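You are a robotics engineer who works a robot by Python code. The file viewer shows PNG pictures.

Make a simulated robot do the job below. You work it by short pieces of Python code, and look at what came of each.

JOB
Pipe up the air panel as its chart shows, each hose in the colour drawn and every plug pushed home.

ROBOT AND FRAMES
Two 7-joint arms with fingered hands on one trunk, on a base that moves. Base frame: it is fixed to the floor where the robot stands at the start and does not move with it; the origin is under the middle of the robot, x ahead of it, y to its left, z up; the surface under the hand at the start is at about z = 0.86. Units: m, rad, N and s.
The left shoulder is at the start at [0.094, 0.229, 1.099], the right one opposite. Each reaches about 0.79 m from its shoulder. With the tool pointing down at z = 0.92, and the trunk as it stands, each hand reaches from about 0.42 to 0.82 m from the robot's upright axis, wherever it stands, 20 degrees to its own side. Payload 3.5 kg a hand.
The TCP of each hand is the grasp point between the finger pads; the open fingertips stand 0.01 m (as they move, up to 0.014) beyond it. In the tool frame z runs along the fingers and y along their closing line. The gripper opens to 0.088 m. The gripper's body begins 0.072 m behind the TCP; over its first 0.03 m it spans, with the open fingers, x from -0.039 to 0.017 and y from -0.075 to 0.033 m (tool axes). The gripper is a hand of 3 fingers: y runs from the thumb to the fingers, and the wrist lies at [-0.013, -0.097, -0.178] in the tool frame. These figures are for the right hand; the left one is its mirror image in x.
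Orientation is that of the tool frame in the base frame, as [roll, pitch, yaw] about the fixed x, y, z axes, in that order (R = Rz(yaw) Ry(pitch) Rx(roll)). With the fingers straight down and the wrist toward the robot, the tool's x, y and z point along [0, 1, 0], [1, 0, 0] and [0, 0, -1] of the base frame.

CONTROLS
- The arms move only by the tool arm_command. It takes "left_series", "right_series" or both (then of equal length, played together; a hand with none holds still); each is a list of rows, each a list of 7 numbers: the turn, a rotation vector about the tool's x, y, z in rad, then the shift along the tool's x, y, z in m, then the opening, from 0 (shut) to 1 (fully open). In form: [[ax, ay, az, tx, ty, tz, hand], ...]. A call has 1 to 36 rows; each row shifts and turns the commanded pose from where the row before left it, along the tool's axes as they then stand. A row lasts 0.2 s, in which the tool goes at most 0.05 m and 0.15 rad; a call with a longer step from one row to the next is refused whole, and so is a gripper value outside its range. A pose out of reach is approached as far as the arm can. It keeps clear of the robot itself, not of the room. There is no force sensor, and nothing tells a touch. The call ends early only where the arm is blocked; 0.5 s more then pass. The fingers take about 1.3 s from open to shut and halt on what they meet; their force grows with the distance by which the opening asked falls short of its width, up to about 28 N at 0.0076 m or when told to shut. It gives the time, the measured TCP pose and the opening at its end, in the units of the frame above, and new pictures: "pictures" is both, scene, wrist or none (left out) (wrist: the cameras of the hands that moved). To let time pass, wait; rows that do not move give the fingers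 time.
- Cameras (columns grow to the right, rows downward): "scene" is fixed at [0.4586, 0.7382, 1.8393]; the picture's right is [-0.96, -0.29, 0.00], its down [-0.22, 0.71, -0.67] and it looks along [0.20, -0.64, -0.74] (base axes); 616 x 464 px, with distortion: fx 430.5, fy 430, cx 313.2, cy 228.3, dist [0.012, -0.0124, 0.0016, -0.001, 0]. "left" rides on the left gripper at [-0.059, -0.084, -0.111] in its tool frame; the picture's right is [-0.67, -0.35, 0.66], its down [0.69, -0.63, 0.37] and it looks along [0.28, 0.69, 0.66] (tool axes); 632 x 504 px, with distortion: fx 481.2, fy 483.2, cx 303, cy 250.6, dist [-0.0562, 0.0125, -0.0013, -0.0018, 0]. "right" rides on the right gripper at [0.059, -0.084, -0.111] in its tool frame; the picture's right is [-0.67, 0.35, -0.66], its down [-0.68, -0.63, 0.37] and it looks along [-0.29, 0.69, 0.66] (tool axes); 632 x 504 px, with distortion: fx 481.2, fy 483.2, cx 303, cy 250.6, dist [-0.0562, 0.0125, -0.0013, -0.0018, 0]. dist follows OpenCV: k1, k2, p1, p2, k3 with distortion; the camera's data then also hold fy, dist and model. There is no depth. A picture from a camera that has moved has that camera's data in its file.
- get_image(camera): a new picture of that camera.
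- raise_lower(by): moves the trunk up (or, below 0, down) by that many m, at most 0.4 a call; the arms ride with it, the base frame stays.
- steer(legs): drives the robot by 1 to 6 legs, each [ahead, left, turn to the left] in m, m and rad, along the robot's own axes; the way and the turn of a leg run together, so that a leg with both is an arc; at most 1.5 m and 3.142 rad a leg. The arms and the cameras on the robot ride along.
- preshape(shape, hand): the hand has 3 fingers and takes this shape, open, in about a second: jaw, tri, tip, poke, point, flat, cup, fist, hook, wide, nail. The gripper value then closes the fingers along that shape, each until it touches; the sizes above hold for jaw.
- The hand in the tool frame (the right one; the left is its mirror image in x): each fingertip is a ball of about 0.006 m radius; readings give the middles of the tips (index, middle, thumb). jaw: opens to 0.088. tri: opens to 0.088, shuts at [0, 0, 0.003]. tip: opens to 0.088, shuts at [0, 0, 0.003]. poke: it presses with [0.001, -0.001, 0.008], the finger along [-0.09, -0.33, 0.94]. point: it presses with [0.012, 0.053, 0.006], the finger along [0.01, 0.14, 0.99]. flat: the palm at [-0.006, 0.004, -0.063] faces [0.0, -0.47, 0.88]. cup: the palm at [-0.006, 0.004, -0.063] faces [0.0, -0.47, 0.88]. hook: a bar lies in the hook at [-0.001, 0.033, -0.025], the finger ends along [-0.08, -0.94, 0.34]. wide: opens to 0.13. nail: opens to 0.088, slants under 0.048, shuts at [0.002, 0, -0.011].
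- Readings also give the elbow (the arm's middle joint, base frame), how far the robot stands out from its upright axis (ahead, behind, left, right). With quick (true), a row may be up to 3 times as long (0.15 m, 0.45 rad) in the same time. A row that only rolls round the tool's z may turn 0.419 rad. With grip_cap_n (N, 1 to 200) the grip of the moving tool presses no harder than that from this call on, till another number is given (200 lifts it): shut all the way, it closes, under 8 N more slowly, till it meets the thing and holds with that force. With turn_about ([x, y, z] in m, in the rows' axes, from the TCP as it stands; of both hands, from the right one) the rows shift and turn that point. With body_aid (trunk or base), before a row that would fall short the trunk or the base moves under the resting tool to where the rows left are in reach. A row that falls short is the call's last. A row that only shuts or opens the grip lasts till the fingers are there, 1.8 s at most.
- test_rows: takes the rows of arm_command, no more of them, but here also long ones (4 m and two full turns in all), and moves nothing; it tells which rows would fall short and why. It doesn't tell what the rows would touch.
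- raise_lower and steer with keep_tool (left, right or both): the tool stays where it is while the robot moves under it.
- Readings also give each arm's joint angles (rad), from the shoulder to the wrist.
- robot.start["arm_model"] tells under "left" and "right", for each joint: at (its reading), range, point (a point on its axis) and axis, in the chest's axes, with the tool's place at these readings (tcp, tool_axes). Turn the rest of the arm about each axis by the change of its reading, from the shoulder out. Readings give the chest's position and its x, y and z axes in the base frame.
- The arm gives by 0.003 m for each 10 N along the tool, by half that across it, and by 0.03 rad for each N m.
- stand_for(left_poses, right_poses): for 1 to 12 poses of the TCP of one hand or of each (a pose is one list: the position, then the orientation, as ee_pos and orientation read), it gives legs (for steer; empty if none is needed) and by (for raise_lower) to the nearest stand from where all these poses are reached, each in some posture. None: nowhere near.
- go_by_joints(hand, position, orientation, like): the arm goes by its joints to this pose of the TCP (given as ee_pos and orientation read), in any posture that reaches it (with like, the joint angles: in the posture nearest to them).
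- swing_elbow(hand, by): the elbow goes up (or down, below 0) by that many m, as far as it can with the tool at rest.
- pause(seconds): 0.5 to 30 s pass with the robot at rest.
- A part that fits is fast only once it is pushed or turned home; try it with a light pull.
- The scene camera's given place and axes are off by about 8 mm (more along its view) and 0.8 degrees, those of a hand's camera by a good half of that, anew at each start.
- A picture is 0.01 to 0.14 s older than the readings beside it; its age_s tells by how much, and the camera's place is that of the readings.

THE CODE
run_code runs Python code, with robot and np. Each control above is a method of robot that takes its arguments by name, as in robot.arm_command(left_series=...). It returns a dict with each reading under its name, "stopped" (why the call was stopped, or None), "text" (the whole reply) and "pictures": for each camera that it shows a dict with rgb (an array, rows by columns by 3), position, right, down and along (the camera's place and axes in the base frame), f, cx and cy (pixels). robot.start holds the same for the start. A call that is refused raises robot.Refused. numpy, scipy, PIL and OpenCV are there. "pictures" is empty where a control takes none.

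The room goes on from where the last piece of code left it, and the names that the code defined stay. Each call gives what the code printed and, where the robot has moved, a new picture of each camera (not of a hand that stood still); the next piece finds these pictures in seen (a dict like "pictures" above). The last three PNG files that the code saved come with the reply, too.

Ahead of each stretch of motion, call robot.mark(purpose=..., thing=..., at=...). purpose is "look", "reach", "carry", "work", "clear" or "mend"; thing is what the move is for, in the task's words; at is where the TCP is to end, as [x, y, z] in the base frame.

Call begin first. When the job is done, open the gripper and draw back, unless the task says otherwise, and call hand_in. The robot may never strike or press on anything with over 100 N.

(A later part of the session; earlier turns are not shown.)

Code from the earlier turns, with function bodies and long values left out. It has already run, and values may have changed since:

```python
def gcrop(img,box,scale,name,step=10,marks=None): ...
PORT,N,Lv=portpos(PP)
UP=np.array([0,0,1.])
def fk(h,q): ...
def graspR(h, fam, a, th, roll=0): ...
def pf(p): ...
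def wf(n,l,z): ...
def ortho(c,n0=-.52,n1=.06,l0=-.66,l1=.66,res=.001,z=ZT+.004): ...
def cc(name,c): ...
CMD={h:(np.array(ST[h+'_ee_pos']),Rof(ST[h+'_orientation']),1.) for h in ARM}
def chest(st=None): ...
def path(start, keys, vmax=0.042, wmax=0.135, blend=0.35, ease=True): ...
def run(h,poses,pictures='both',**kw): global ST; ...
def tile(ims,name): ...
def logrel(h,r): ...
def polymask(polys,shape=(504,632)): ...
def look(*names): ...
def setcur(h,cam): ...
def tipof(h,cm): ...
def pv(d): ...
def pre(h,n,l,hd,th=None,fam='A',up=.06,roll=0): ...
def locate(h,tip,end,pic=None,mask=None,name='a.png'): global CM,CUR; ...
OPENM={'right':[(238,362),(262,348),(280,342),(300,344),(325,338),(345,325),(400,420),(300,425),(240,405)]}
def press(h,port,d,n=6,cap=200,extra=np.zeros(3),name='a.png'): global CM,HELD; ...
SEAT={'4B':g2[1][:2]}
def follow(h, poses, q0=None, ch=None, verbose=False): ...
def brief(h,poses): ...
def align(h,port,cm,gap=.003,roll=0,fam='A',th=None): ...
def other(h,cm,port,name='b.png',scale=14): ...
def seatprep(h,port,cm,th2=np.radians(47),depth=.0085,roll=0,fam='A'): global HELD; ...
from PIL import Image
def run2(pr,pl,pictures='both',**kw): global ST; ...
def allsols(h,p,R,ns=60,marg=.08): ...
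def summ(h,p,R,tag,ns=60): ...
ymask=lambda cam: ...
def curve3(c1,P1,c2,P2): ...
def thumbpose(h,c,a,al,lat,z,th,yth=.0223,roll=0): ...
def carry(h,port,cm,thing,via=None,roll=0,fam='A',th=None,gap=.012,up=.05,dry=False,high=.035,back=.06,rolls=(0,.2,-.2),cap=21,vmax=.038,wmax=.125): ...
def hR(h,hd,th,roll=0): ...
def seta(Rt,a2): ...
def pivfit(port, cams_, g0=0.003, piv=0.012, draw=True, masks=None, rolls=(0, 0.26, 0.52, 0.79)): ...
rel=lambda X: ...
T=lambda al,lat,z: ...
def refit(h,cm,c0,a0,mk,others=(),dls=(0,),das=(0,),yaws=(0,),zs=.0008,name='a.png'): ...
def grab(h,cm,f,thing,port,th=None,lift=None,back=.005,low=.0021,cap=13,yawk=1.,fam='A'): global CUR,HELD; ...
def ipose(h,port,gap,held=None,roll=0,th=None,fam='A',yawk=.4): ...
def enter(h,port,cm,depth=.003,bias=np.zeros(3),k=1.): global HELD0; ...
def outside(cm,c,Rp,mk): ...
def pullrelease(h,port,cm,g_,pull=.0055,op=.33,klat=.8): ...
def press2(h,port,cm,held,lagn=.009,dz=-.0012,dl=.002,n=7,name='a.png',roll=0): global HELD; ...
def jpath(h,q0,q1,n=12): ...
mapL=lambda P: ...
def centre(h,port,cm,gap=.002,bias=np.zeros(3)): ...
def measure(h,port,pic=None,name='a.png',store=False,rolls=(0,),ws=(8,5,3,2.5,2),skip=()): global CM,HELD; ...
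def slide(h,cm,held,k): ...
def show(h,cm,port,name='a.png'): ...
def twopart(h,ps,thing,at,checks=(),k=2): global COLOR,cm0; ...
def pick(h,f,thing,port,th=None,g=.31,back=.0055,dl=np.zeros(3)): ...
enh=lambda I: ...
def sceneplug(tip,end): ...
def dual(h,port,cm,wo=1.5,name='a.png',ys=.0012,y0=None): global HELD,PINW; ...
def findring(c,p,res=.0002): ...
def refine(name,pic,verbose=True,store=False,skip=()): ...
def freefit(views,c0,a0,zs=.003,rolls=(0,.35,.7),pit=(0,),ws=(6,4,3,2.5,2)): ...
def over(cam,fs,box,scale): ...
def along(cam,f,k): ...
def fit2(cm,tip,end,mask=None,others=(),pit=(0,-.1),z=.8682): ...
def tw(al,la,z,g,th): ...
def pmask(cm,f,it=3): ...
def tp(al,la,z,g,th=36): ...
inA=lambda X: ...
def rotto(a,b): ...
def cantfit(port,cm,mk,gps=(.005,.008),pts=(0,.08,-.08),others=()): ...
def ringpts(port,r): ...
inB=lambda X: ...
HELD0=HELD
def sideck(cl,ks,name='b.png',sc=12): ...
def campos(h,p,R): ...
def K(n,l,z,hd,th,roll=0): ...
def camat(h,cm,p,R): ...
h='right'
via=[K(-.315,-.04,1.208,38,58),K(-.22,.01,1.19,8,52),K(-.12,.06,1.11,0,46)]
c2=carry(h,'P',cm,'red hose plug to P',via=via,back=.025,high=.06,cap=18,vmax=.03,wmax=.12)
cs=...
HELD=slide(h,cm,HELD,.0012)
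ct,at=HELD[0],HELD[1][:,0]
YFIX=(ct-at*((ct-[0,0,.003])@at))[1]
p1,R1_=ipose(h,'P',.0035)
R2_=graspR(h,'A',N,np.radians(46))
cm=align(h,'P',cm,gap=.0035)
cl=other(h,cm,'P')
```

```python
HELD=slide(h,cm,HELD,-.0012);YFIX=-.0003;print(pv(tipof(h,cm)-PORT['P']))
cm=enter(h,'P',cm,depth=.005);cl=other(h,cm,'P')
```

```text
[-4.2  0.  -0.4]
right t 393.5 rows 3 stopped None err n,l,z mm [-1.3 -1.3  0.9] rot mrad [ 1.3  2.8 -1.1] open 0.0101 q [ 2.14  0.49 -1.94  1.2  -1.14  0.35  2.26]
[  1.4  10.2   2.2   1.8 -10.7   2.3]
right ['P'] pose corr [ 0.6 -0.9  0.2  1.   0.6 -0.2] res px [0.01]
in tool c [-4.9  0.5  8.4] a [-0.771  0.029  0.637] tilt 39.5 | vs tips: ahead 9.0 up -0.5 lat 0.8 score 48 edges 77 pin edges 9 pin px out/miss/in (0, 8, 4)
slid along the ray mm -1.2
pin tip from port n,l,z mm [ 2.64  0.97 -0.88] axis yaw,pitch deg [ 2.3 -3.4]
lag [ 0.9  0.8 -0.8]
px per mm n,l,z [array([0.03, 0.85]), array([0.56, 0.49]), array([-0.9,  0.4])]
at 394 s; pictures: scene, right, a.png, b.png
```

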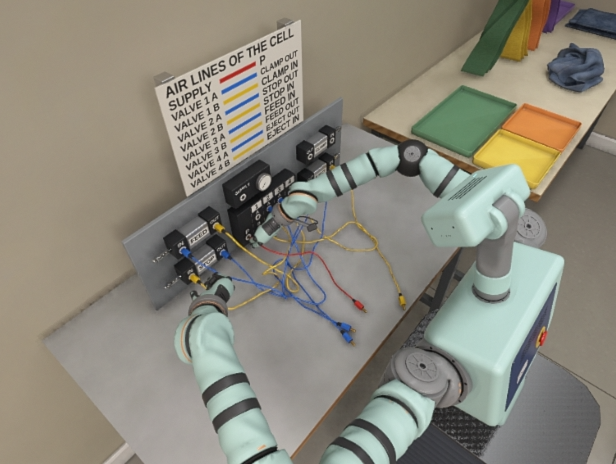

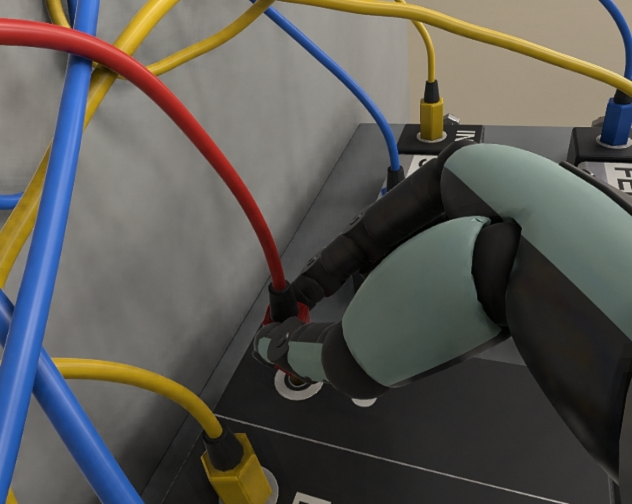

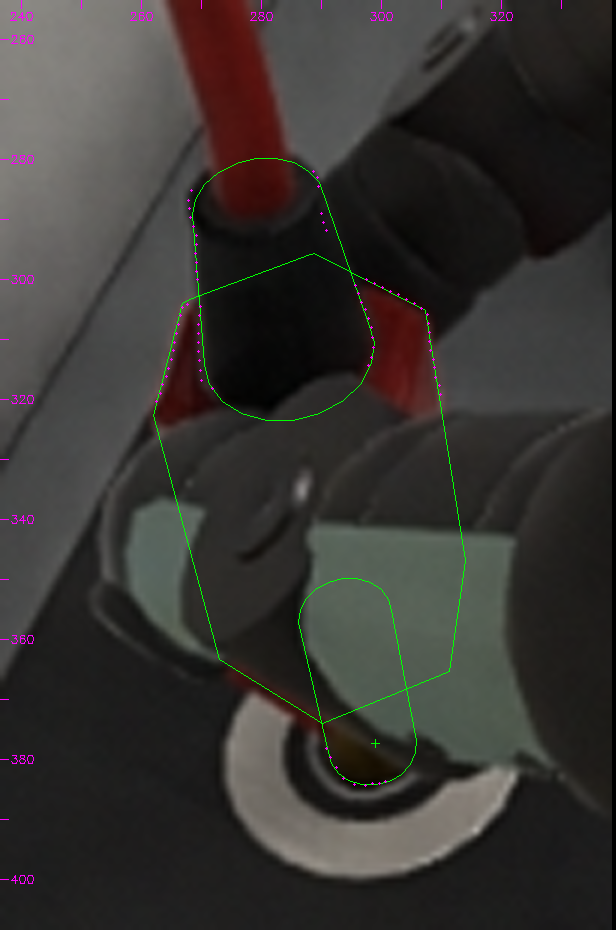

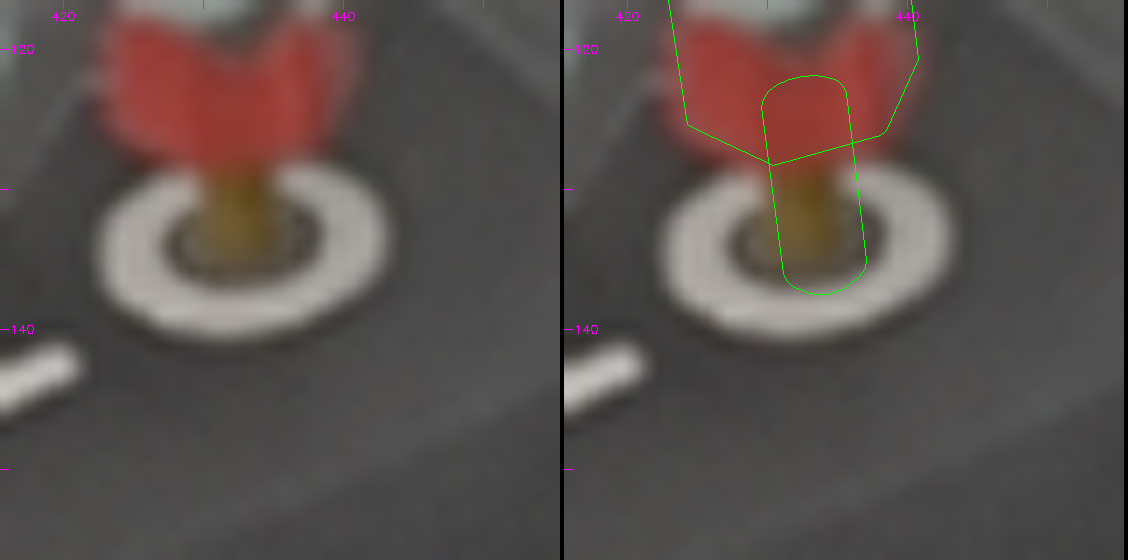

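```python
HELD=HELD0
cm=seatprep(h,'P',cm,np.radians(44),depth=.008);cl=other(h,cm,'P')
```

```text
right t 395.0 rows 5 stopped None err n,l,z mm [ 1.2  1.7 -0.3] rot mrad [-2.1  0.9  2.6] open 0.0101 q [ 2.32  0.39 -2.3   1.29 -1.13 -0.02  2.66]
[  0.8   8.5   4.1   2.  -11.5   2.1]
right ['P', 'SI'] pose corr [-0.4 -0.2  0.   0.3 -0.4  0.1] res px [0.01 0.01]
in tool c [-4.7 -0.8  8.2] a [-0.726 -0.019  0.687] tilt 43.4 | vs tips: ahead 7.9 up 0.5 lat 0.7 score -1 edges 68 pin edges 0 pin px out/miss/in (0, 76, 8)
slid along the ray mm 0.7
pin tip from port n,l,z mm [ 8.08 -0.15 -0.11] axis yaw,pitch deg [-1.1  0.4]
lag [-0.2 -0.6  0.2]
px per mm n,l,z [array([0.04, 0.85]), array([0.56, 0.49]), array([-0.9,  0.4])]
at 395 s; pictures: scene, right, a.png, b.png
```

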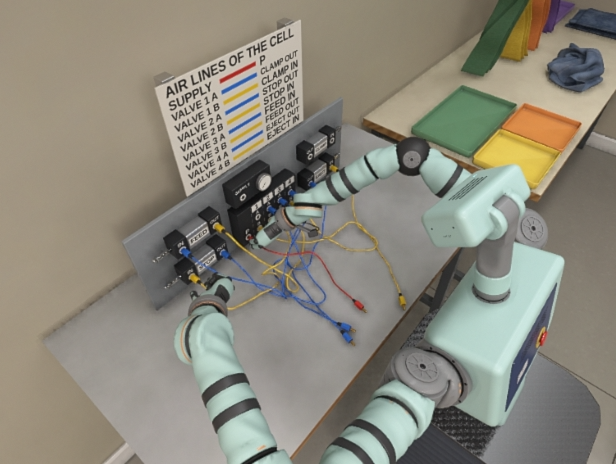

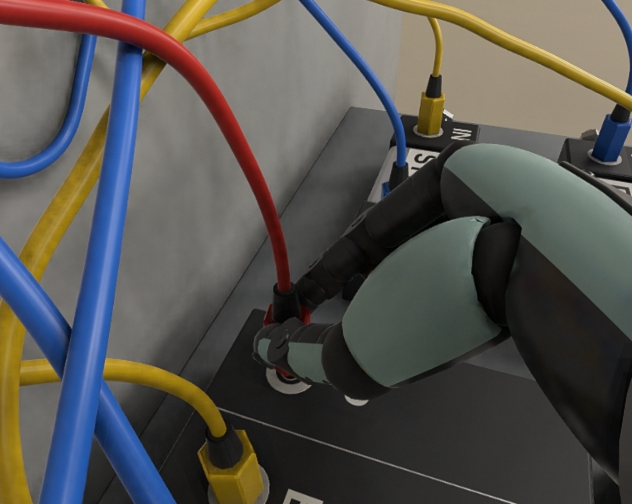

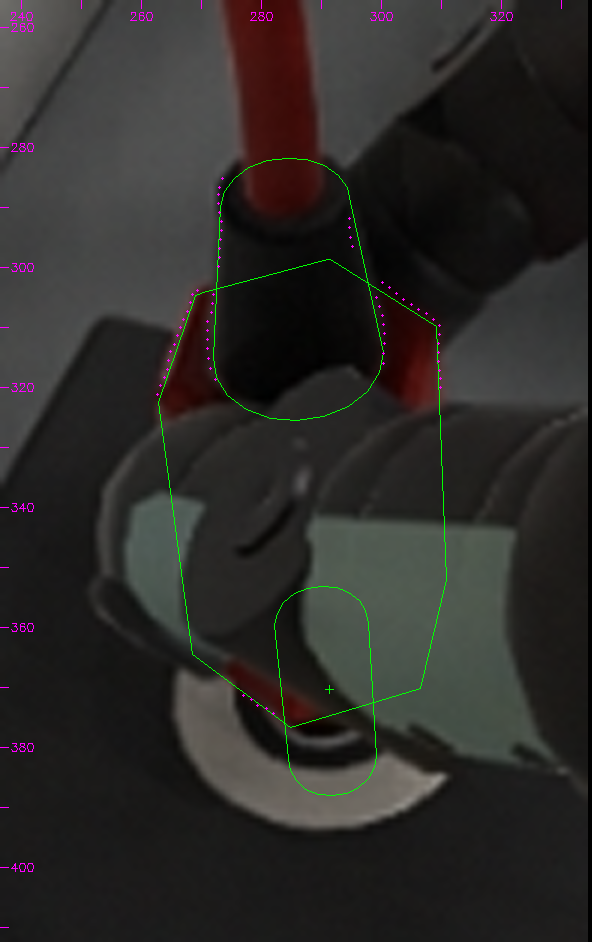

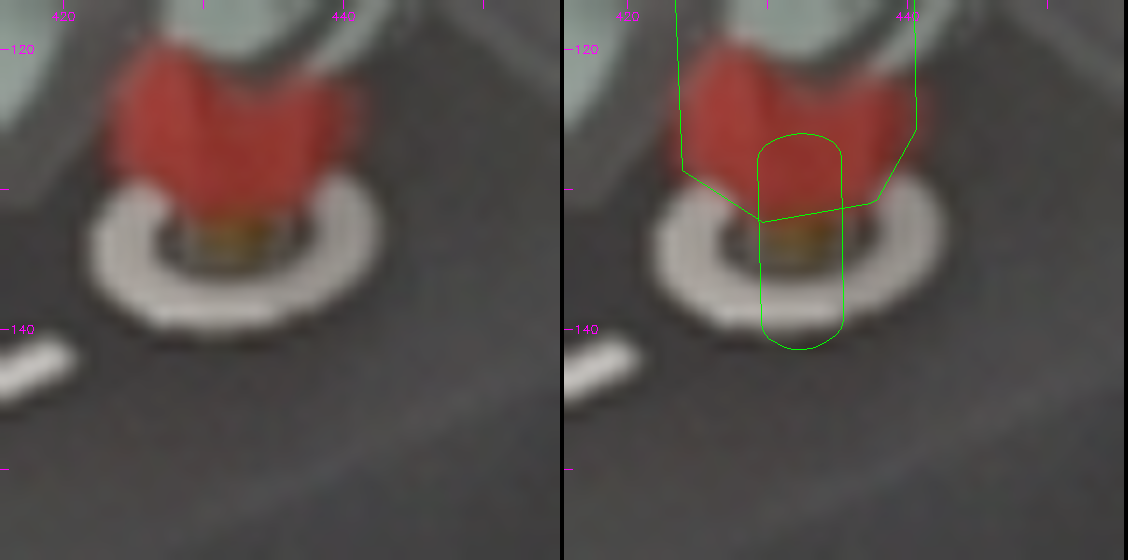

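```python
HELD0=HELD
cm,g=press2(h,'P',cm,HELD0,lagn=.0105,dl=.0016,dz=-.0012,n=6);cl=other(h,cm,'P')
```

```text
to go 6.1 lat [ 0.  -0.4  0.3]
right t 396.6 rows 6 stopped None err n,l,z mm [-5.6  1.4  1.8] rot mrad [ 0.1  2.2 -0.6] open 0.0096 q [ 2.2   0.43 -2.12  1.2  -1.21  0.13  2.49]
[  0.8   8.5   4.1   1.2 -10.7   2.3]
right ['SI'] pose corr [ 0.3 -0.2 -0.1  0.3  0.6  0.1] res px [0.04]
lag [ 5.5 -1.2 -1.3] tips from face [-14.9  -0.    0.5]
gap mm 0.4 score 56 [-12.4  -0.1  -0.1]
P gap mm 1.2 score 59 centre [-13.2  -0.5   0.1] yaw,pitch [ 1.5 -0.2]
px per mm n,l,z [array([0.03, 0.85]), array([0.56, 0.49]), array([-0.89,  0.4 ])]
at 397 s; pictures: scene, right, a.png, b.png
```

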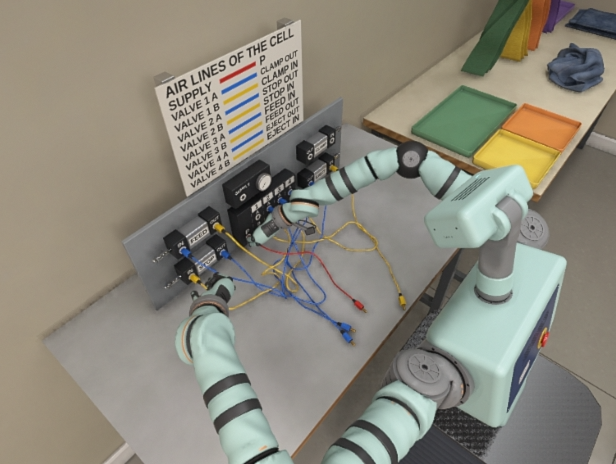

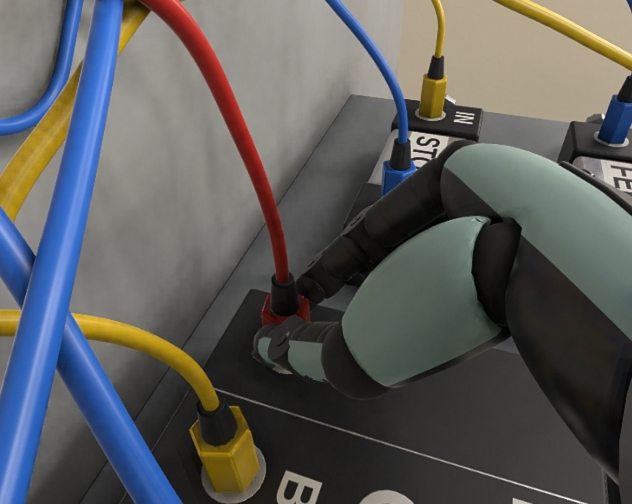

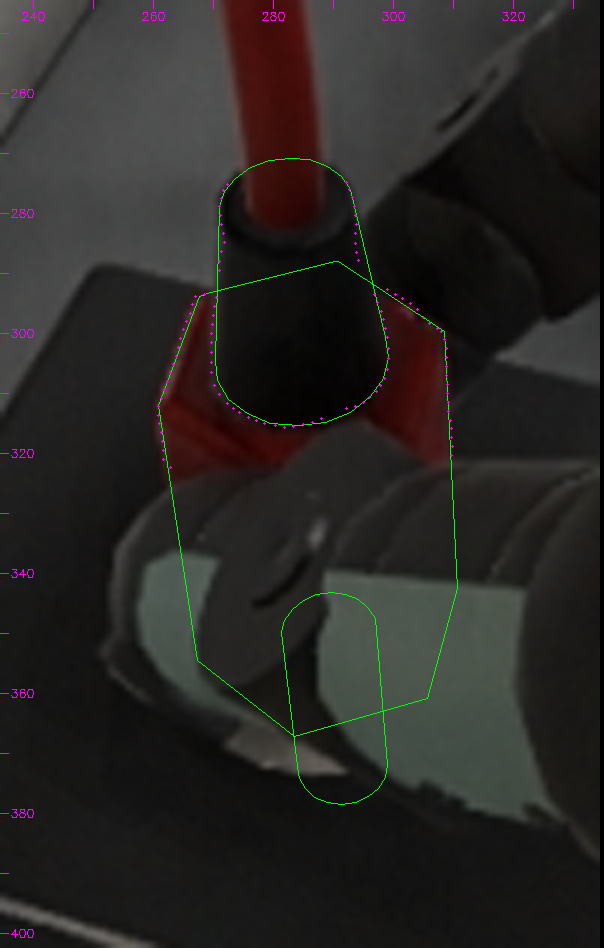

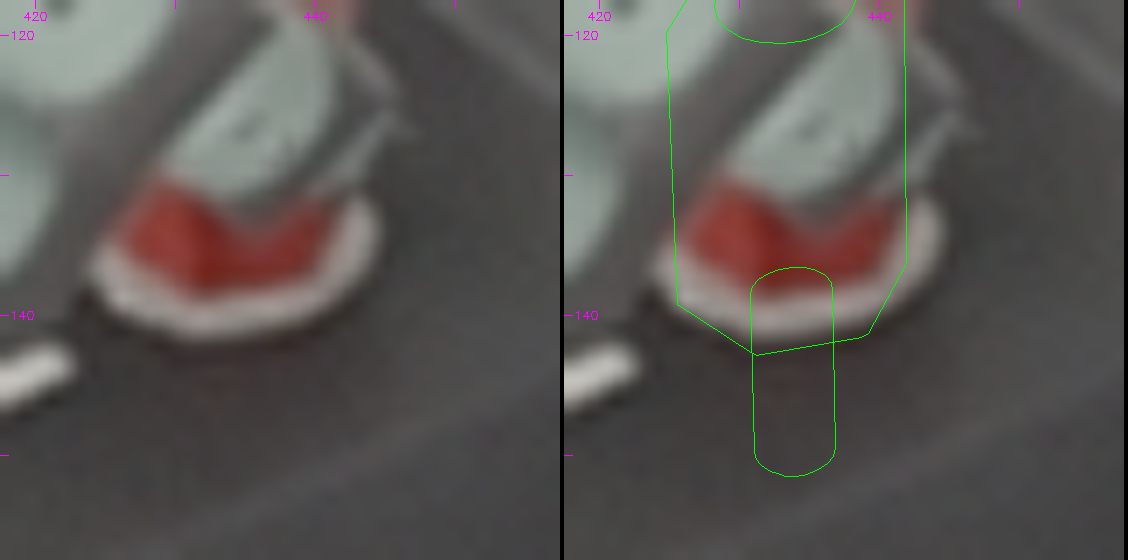

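```python
SEAT['P']=g[1][:2];sideck(cl,['P'],'c.png');im0=np.array(Image.open('c.png'))
cm,g=press(h,'P',.002,n=1);cl=refine('left',look('left')['left'],verbose=False);sideck(cl,['P'],'c.png');tile([im0,np.array(Image.open('c.png'))],'c.png')
```

```text
right t 397.1 rows 1 stopped None err n,l,z mm [-6.4  1.   2.2] rot mrad [-0.6  2.2 -1.3] open 0.0097 q [ 2.18  0.43 -2.1   1.19 -1.21  0.15  2.47]
[  0.8   8.5   4.1   1.2 -10.7   2.3]
right ['SI'] pose corr [-0.   0.2  0.1 -0.5 -0.   0.1] res px [0.03]
lag [ 7.1 -1.5 -1.4] tips from face [-14.5   0.3   0.6]
gap mm 1.0 score 60 [-13.   -0.1  -0.1]
at 397 s; pictures: scene, a.png, c.png
```

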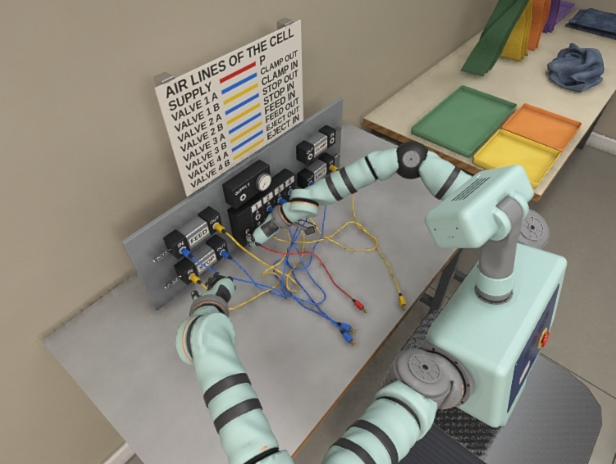

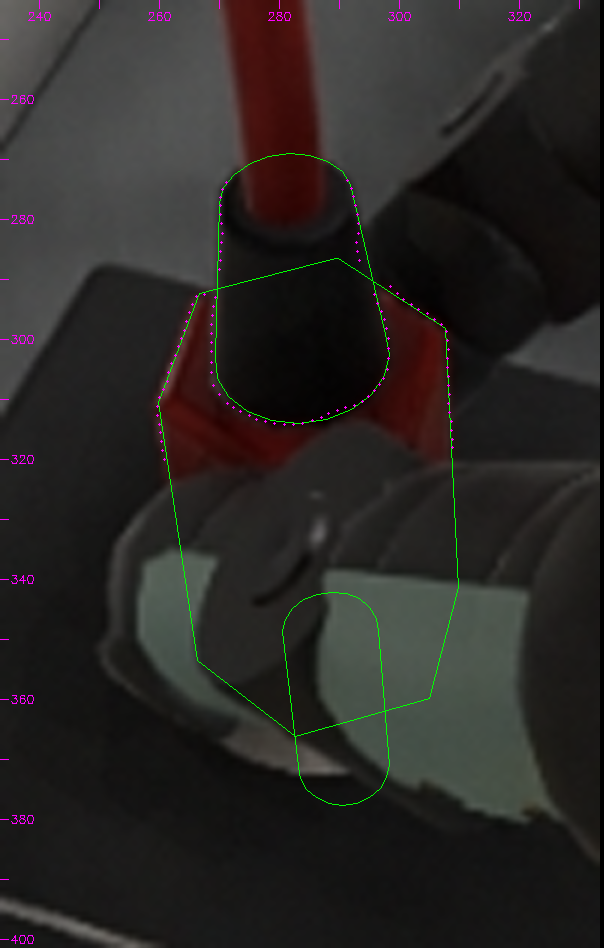

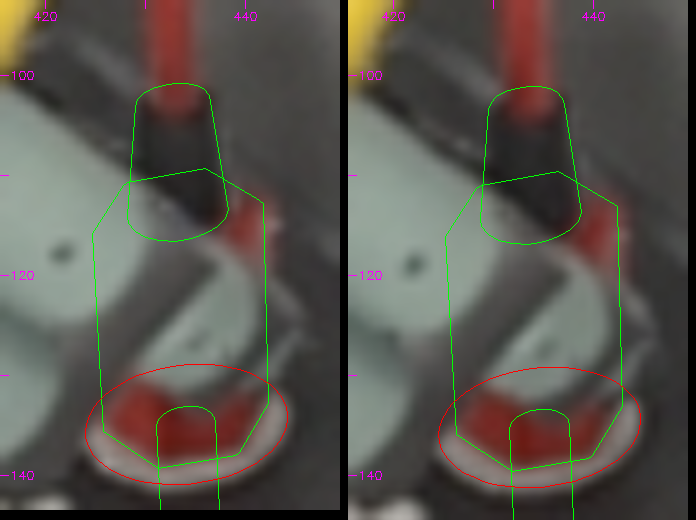

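```python
cm,g=pullrelease(h,'P',cm,g);YFIX=None
cl=refine('left',look('left')['left'],verbose=False);gp=pivfit('P',[cm,cl],masks=[polymask([OPENM[h]]),None]);sideck(cl,['P','1B'],'b.png')
cs=cc('scene',look('scene')['scene']);gcrop(cs['rgb'],(300,260,420,360),9,'c.png')
```

```text
right t 398.0 rows 3 stopped None err n,l,z mm [ 3.   0.1 -0.3] rot mrad [ 0.2 -3.8  1.5] open 0.009 q [ 2.27  0.41 -2.23  1.25 -1.18  0.04  2.61]
[  0.8   8.5   4.1  -0.1 -10.2   2.1]
pull lag [-2.6  0.8  0.1]
gap mm -0.2 score 45 [-11.8  -0.1  -0.2]
right t 400.1 rows 1 stopped None err n,l,z mm [ 0.1  0.6 -0.6] rot mrad [ 0.8 -3.8  0.1] open 0.0268 q [ 2.28  0.4  -2.25  1.26 -1.17  0.03  2.62]
[  0.4  21.    4.   -0.1 -20.7   2.3]
gap mm -0.1 score 55 [-11.9  -0.2  -0.3]
P gap mm 1.0 score 74 centre [-13.   -0.8  -0.1] yaw,pitch [1.8 0.1]
at 400 s; pictures: scene, right, a.png, b.png, c.png
```

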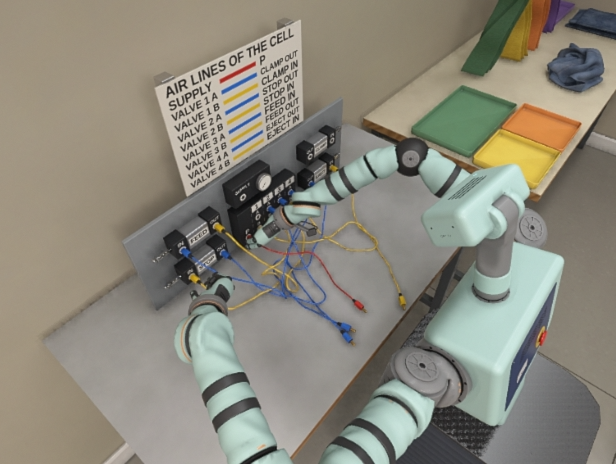

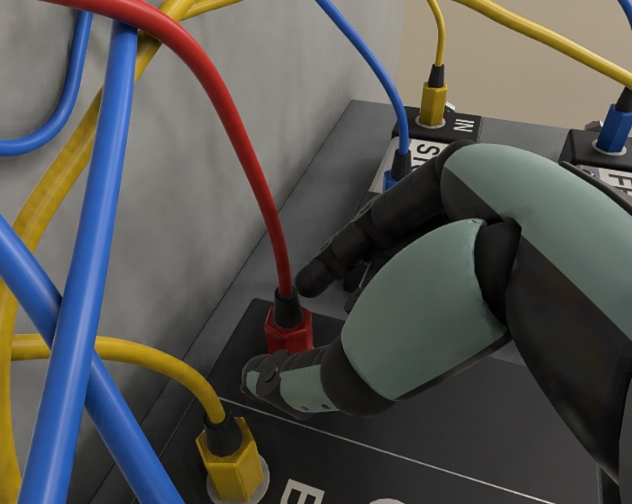

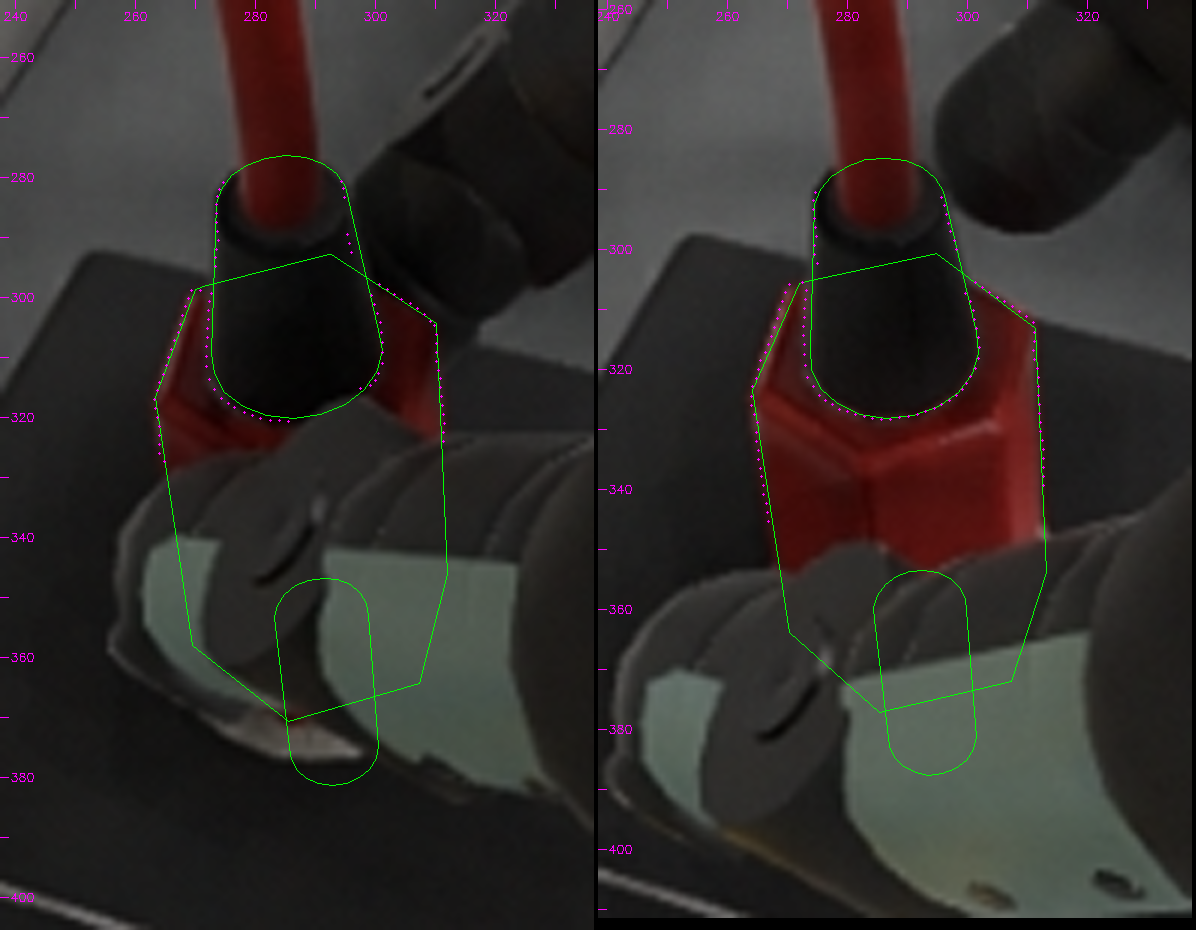

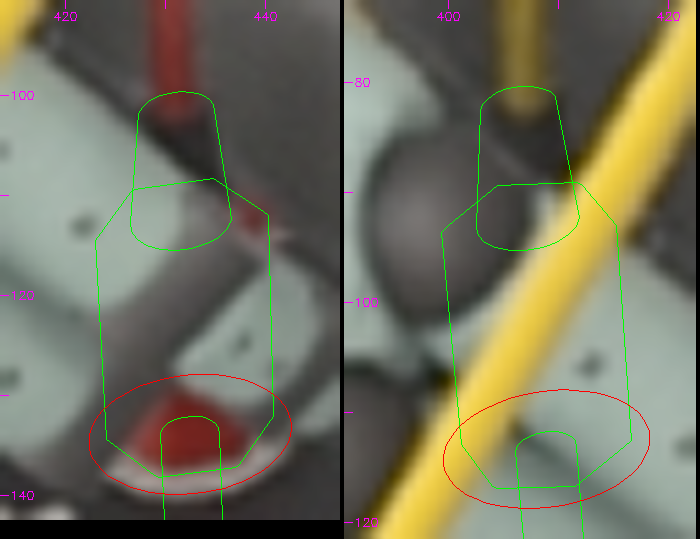

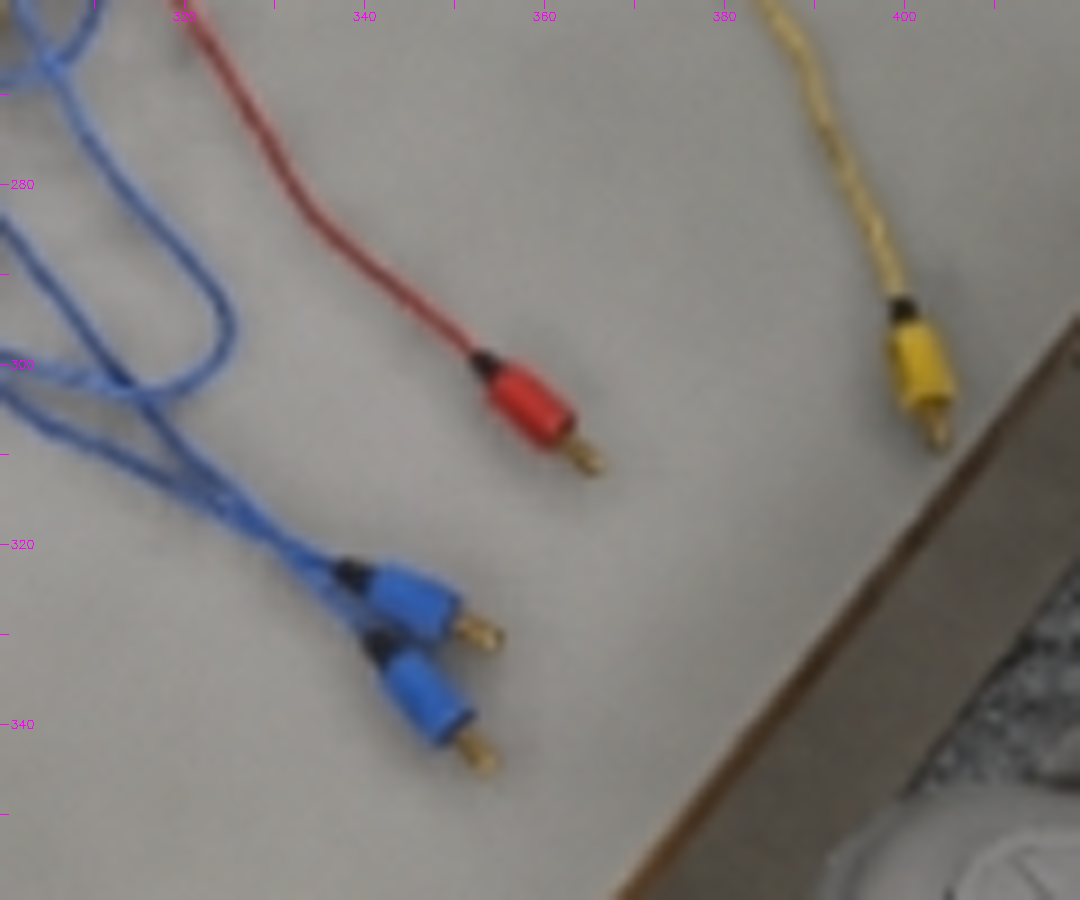

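```python
R2=sceneplug((366.5,312),(352.5,299));Y3=sceneplug((404,309.5),(399.5,292.7));B2a=sceneplug((355.3,330.8),(337,322.7));B2b=sceneplug((354.5,345.3),(340.5,330))
setcur(h,cm);st=CMD[h];COLOR='yellow'
for th in (45,40):
    pp,Rp_=pre(h,Y3[0],Y3[1],Y3[2],np.radians(th),up=.06)
    keys=[(st[0]+.06*UP-.02*N,st[1],.33),(wf(-.2,.02,1.05),hR(h,35,42),.33),(wf(-.36,-.04,1.0),hR(h,100,42),.33),(pp,Rp_,.33)]
    ps=path(st,keys,blend=.5,wmax=.145);print(len(ps),brief(h,ps+[(pp-.06*UP,Rp_,.33)]),campos(h,pp-.06*UP,Rp_))
fo=follow(h,ps+[(pp-.06*UP,Rp_,.33)]);Rc_,pc_=chest()
for q,o in fo[::3]+[fo[-1]]:
    pts=fk(h,q)[2]@Rc_.T+pc_;print(o,np.round(q,2),'wrist',np.round(pf(pts[5]),2),'elbow',np.round(pf(pts[3]),2))
```

```text
[-0.3584  0.0413  0.8684] 170.38619074959036
[-0.4363 -0.0426  0.8684] 135.0155388982588
[-0.3695  0.1145  0.8684] -166.99098318619428
[-0.3901  0.1358  0.8684] 167.88157404799517
19 every row is in reach (array([-0.2867, -0.0734,  0.9062]), array([-0.28  , -0.0617,  1.0045]))
19 every row is in reach (array([-0.2895, -0.0707,  0.9167]), array([-0.2888, -0.0529,  1.0143]))
True [ 2.32  0.42 -2.24  1.29 -1.04  0.05  2.49] wrist [-0.14 -0.01  1.08] elbow [-0.33 -0.18  1.22]
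True [ 2.32  0.82 -1.93  1.67 -0.97  0.29  1.96] wrist [-0.2  -0.07  1.15] elbow [-0.34 -0.3   1.24]
True [ 1.91  1.08 -1.29  1.89 -1.13  0.84  1.47] wrist [-0.23 -0.13  1.18] elbow [-0.35 -0.39  1.16]
True [ 1.69  1.09 -1.06  1.93 -1.06  1.23  0.95] wrist [-0.23 -0.15  1.17] elbow [-0.35 -0.41  1.12]
True [ 1.67  1.07 -1.09  1.96 -1.02  1.54  0.5 ] wrist [-0.24 -0.14  1.15] elbow [-0.35 -0.4   1.11]
True [ 1.75  0.99 -1.27  2.01 -1.06  1.75  0.12] wrist [-0.26 -0.1   1.11] elbow [-0.33 -0.38  1.12]
True [ 1.82  0.85 -1.44  2.05 -1.15  1.83 -0.13] wrist [-0.29 -0.05  1.07] elbow [-0.31 -0.34  1.12]
True [ 1.72  0.79 -1.52  2.03 -1.26  1.75 -0.14] wrist [-0.29 -0.05  1.01] elbow [-0.31 -0.33  1.09]
at 400 s; pictures: scene
```

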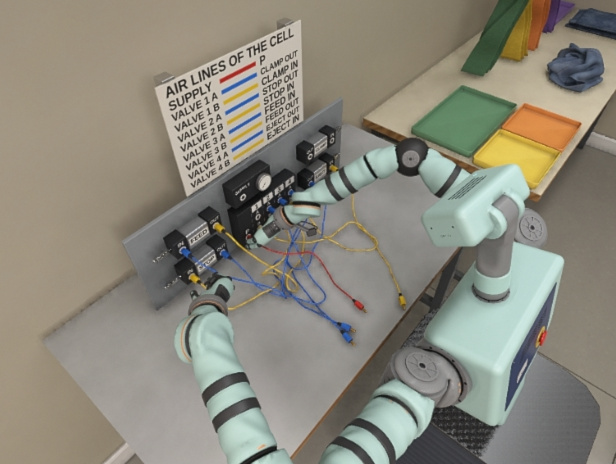

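```python
pp,Rp_=pre(h,Y3[0],Y3[1],Y3[2],np.radians(46),up=.06)
keys=[(st[0]+.06*UP-.02*N,st[1],.33),(wf(-.2,.02,1.05),hR(h,35,42),.33),(wf(-.36,-.04,1.0),hR(h,100,44),.33),(pp,Rp_,.33)]
ps=path(st,keys,blend=.5,wmax=.145)
robot.mark(purpose='reach',thing='yellow hose plug for CLAMP IN',at=list(pp-.06*UP))
r=run(h,ps,pictures='wrist');logrel(h,r)
cl=refine('left',look('left')['left'],verbose=False);sideck(cl,['P','1B','2B'],'b.png')
```

```text
right t 404.9 rows 19 stopped None err n,l,z mm [ 1.3 -2.4 -0.3] rot mrad [-7.4  3.9 -0.8] open 0.0266 q [ 1.74  0.86 -1.41  2.03 -1.15  1.86 -0.22]
at 405 s; pictures: scene, right, b.png
```

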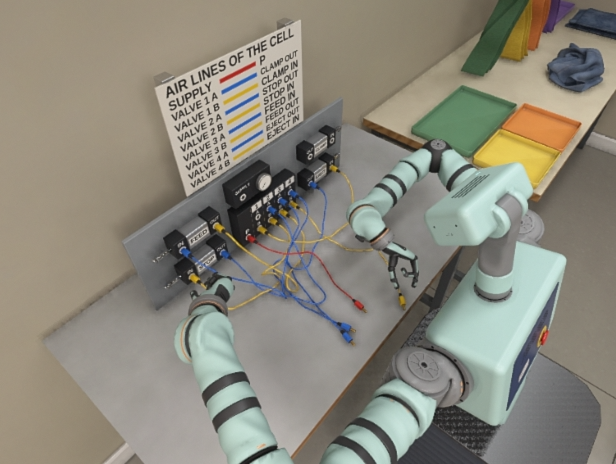

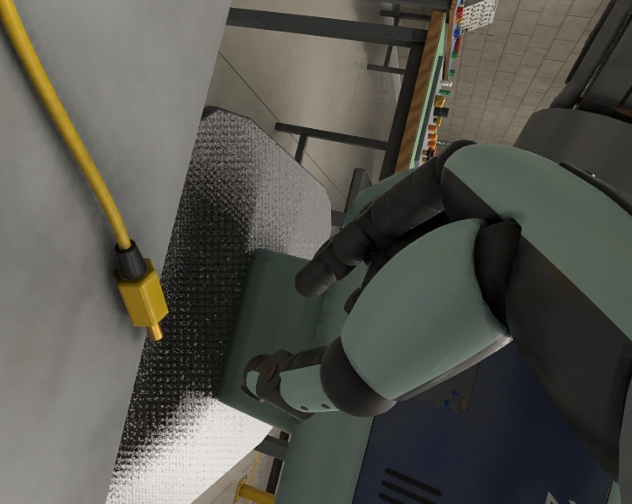

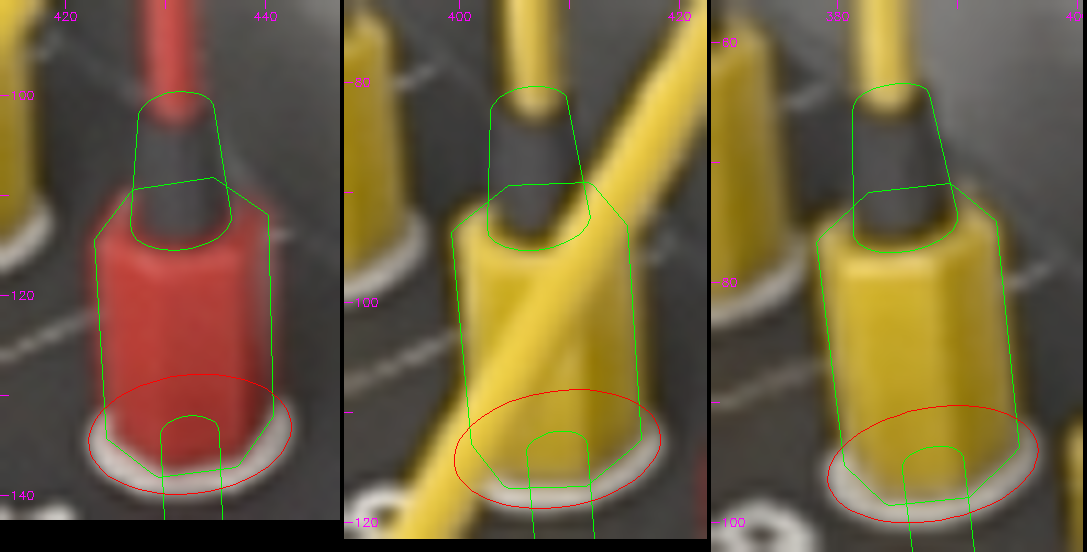

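```python
cm,f=locate(h,(157,338),(127,243),r['pictures'][h],name='c.png')
YFIX=None;f_=(np.r_[f[0][:2],.8686],f[1])
cm,fb=pick(h,f_,'yellow hose plug','CI',np.radians(46),g=.31,back=.006)
```

```text
right no ports
plug n,l,z [-0.4331 -0.0425  0.8688] heading 136.0 pitch 0.0 edges 185 rms 0.34
right t 406.2 rows 4 stopped None err n,l,z mm [-0.4  0.1  1.6] rot mrad [ 4.6  2.9 -0. ] open 0.0257 q [ 1.67  0.8  -1.51  1.98 -1.24  1.78 -0.27]
[[0.0004, 0.021, 0.004], [-0.0073, -0.0044, -0.0399], [-0.0006, -0.0199, 0.0031]] [0.4281, 0.0545, 0.8699]
edges [116] rms [0.23]
plug vs tips: ahead 4.6 left -0.1 up 1.1 yaw 1.3 plug z 0.8691062026100383
right t 408.8 rows 9 stopped None err n,l,z mm [-1.7  0.9 -0.1] rot mrad [4.3 5.9 0.7] open 0.0133 q [ 1.71  0.83 -1.47  2.01 -1.2   1.82 -0.25]
[[-0.0006, 0.0098, 0.0029], [-0.0067, -0.0024, -0.0493], [0.0002, -0.0104, 0.0016]]
right no ports
in tool c [-4.5 -1.9  5.4] a [-0.699  0.023  0.715] tilt 45.6 | vs tips: ahead 5.3 up 0.9 lat -1.6 score 60 edges 82 pin edges 11 pin px out/miss/in (0, 0, 51)
pinch y mm -2.0
at 409 s; pictures: scene, right, c.png, b.png, a.png
```

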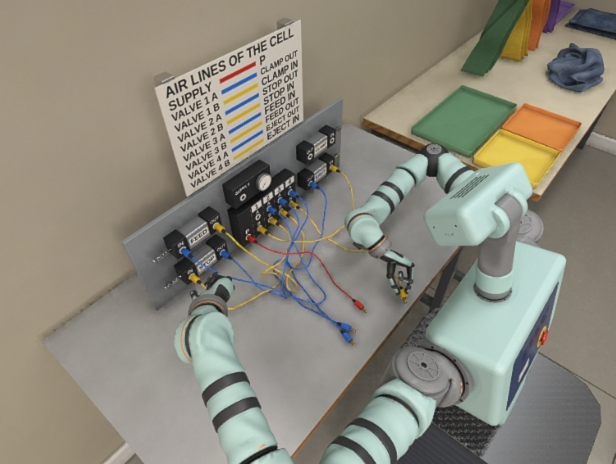

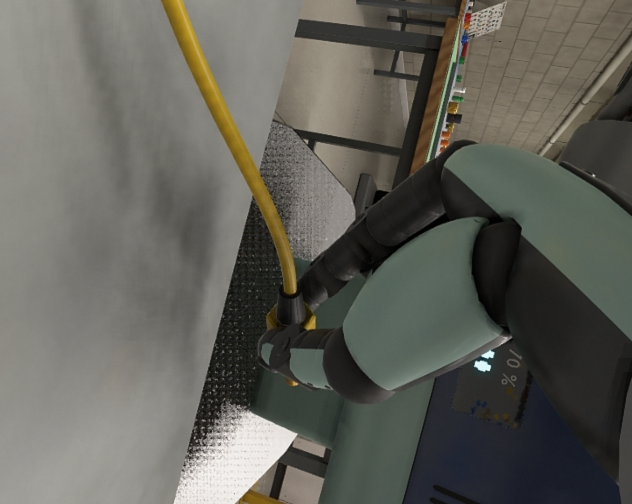

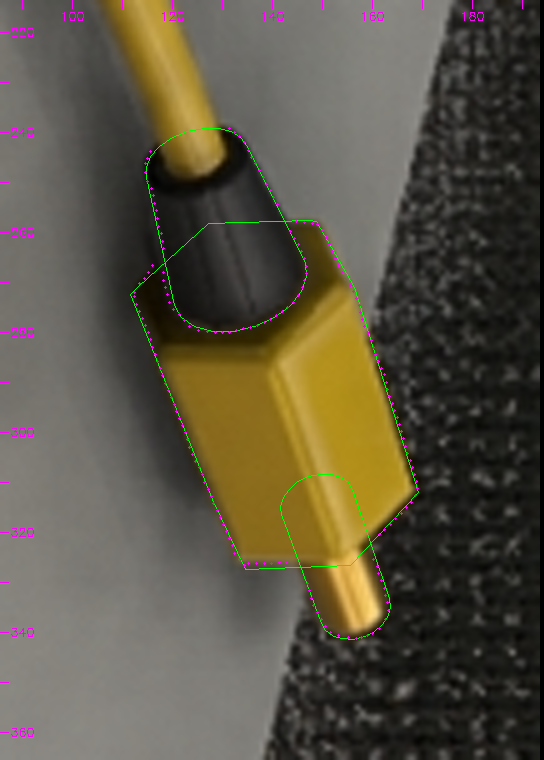

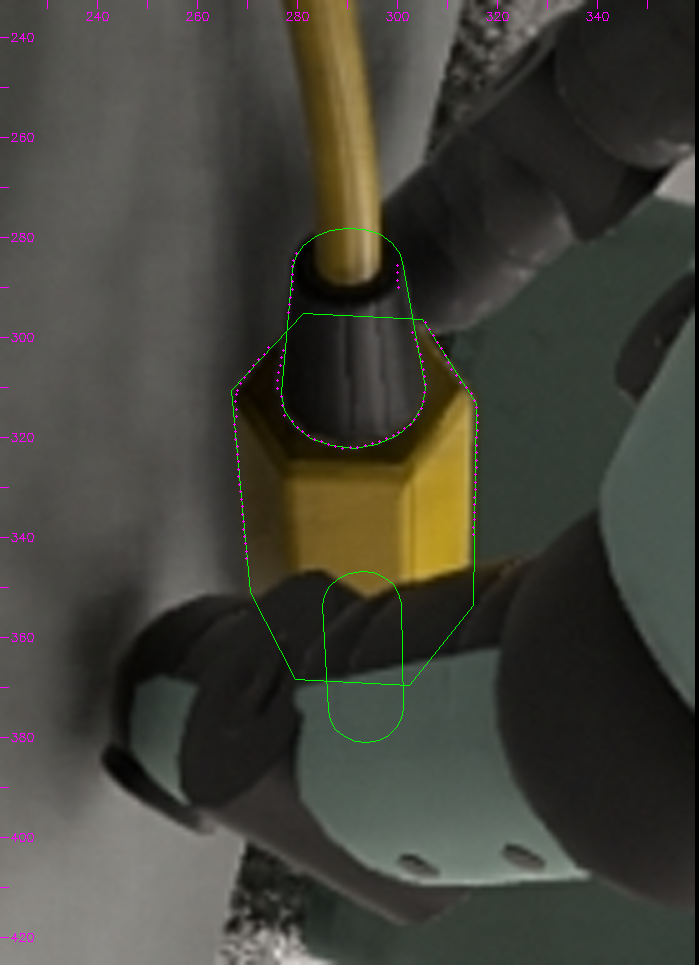

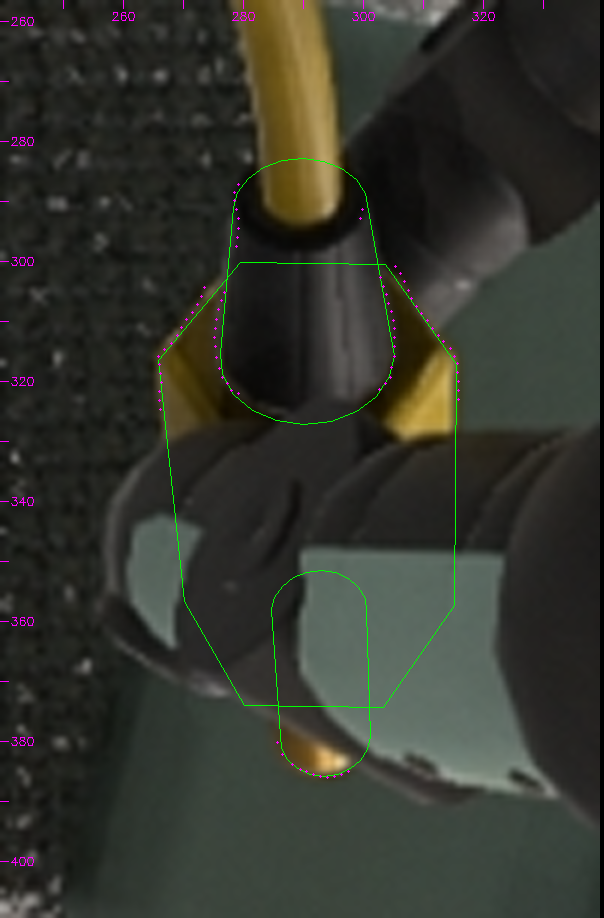

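```python
YFIX=-.0006
via=[K(-.40,-.08,1.0,110,47),K(-.29,-.21,1.07,45,46)]
c2=carry(h,'CI',cm,'yellow hose plug to CLAMP IN',via=via,back=.05,high=.012,cap=20,vmax=.036,wmax=.13)
if c2 is not None:
    cm=c2;cl=other(h,cm,'CI');cs=cc('scene',look('scene')['scene']);Image.fromarray(ortho(cs)).save('c.png')
```

```text
21 every row is in reach
right t 413.5 rows 21 stopped None err n,l,z mm [ 3.  -2.  -3.6] rot mrad [-3.7  1.8 -1.2] open 0.0106 q [ 1.75  1.48 -1.35  1.52 -1.09  0.85  1.32]
[[0.0005, 0.01, 0.0027], [-0.0064, -0.0017, -0.0506], [0.0007, -0.0095, 0.0017]]
right ['S', '1A', 'CI', 'EI', 'EO'] pose corr [ 0.7 -0.2  0.8 -0.  -0.1  1. ] res px [0.07 0.06 0.   0.15 0.05]
in tool c [-5.4 -0.5  7.4] a [-0.724  0.005  0.69 ] tilt 43.6 | vs tips: ahead 8.0 up 0.3 lat -0.7 score 62 edges 84 pin edges 16 pin px out/miss/in (0, 4, 102)
slid along the ray mm -0.2
pin tip from port n,l,z mm [-8.13 -0.43 -2.79] axis yaw,pitch deg [-0.1  1.9]
px per mm n,l,z [array([0.23, 0.64]), array([0.16, 0.23]), array([-0.62,  0.25])]
at 414 s; pictures: scene, right, a.png, b.png, c.png
```

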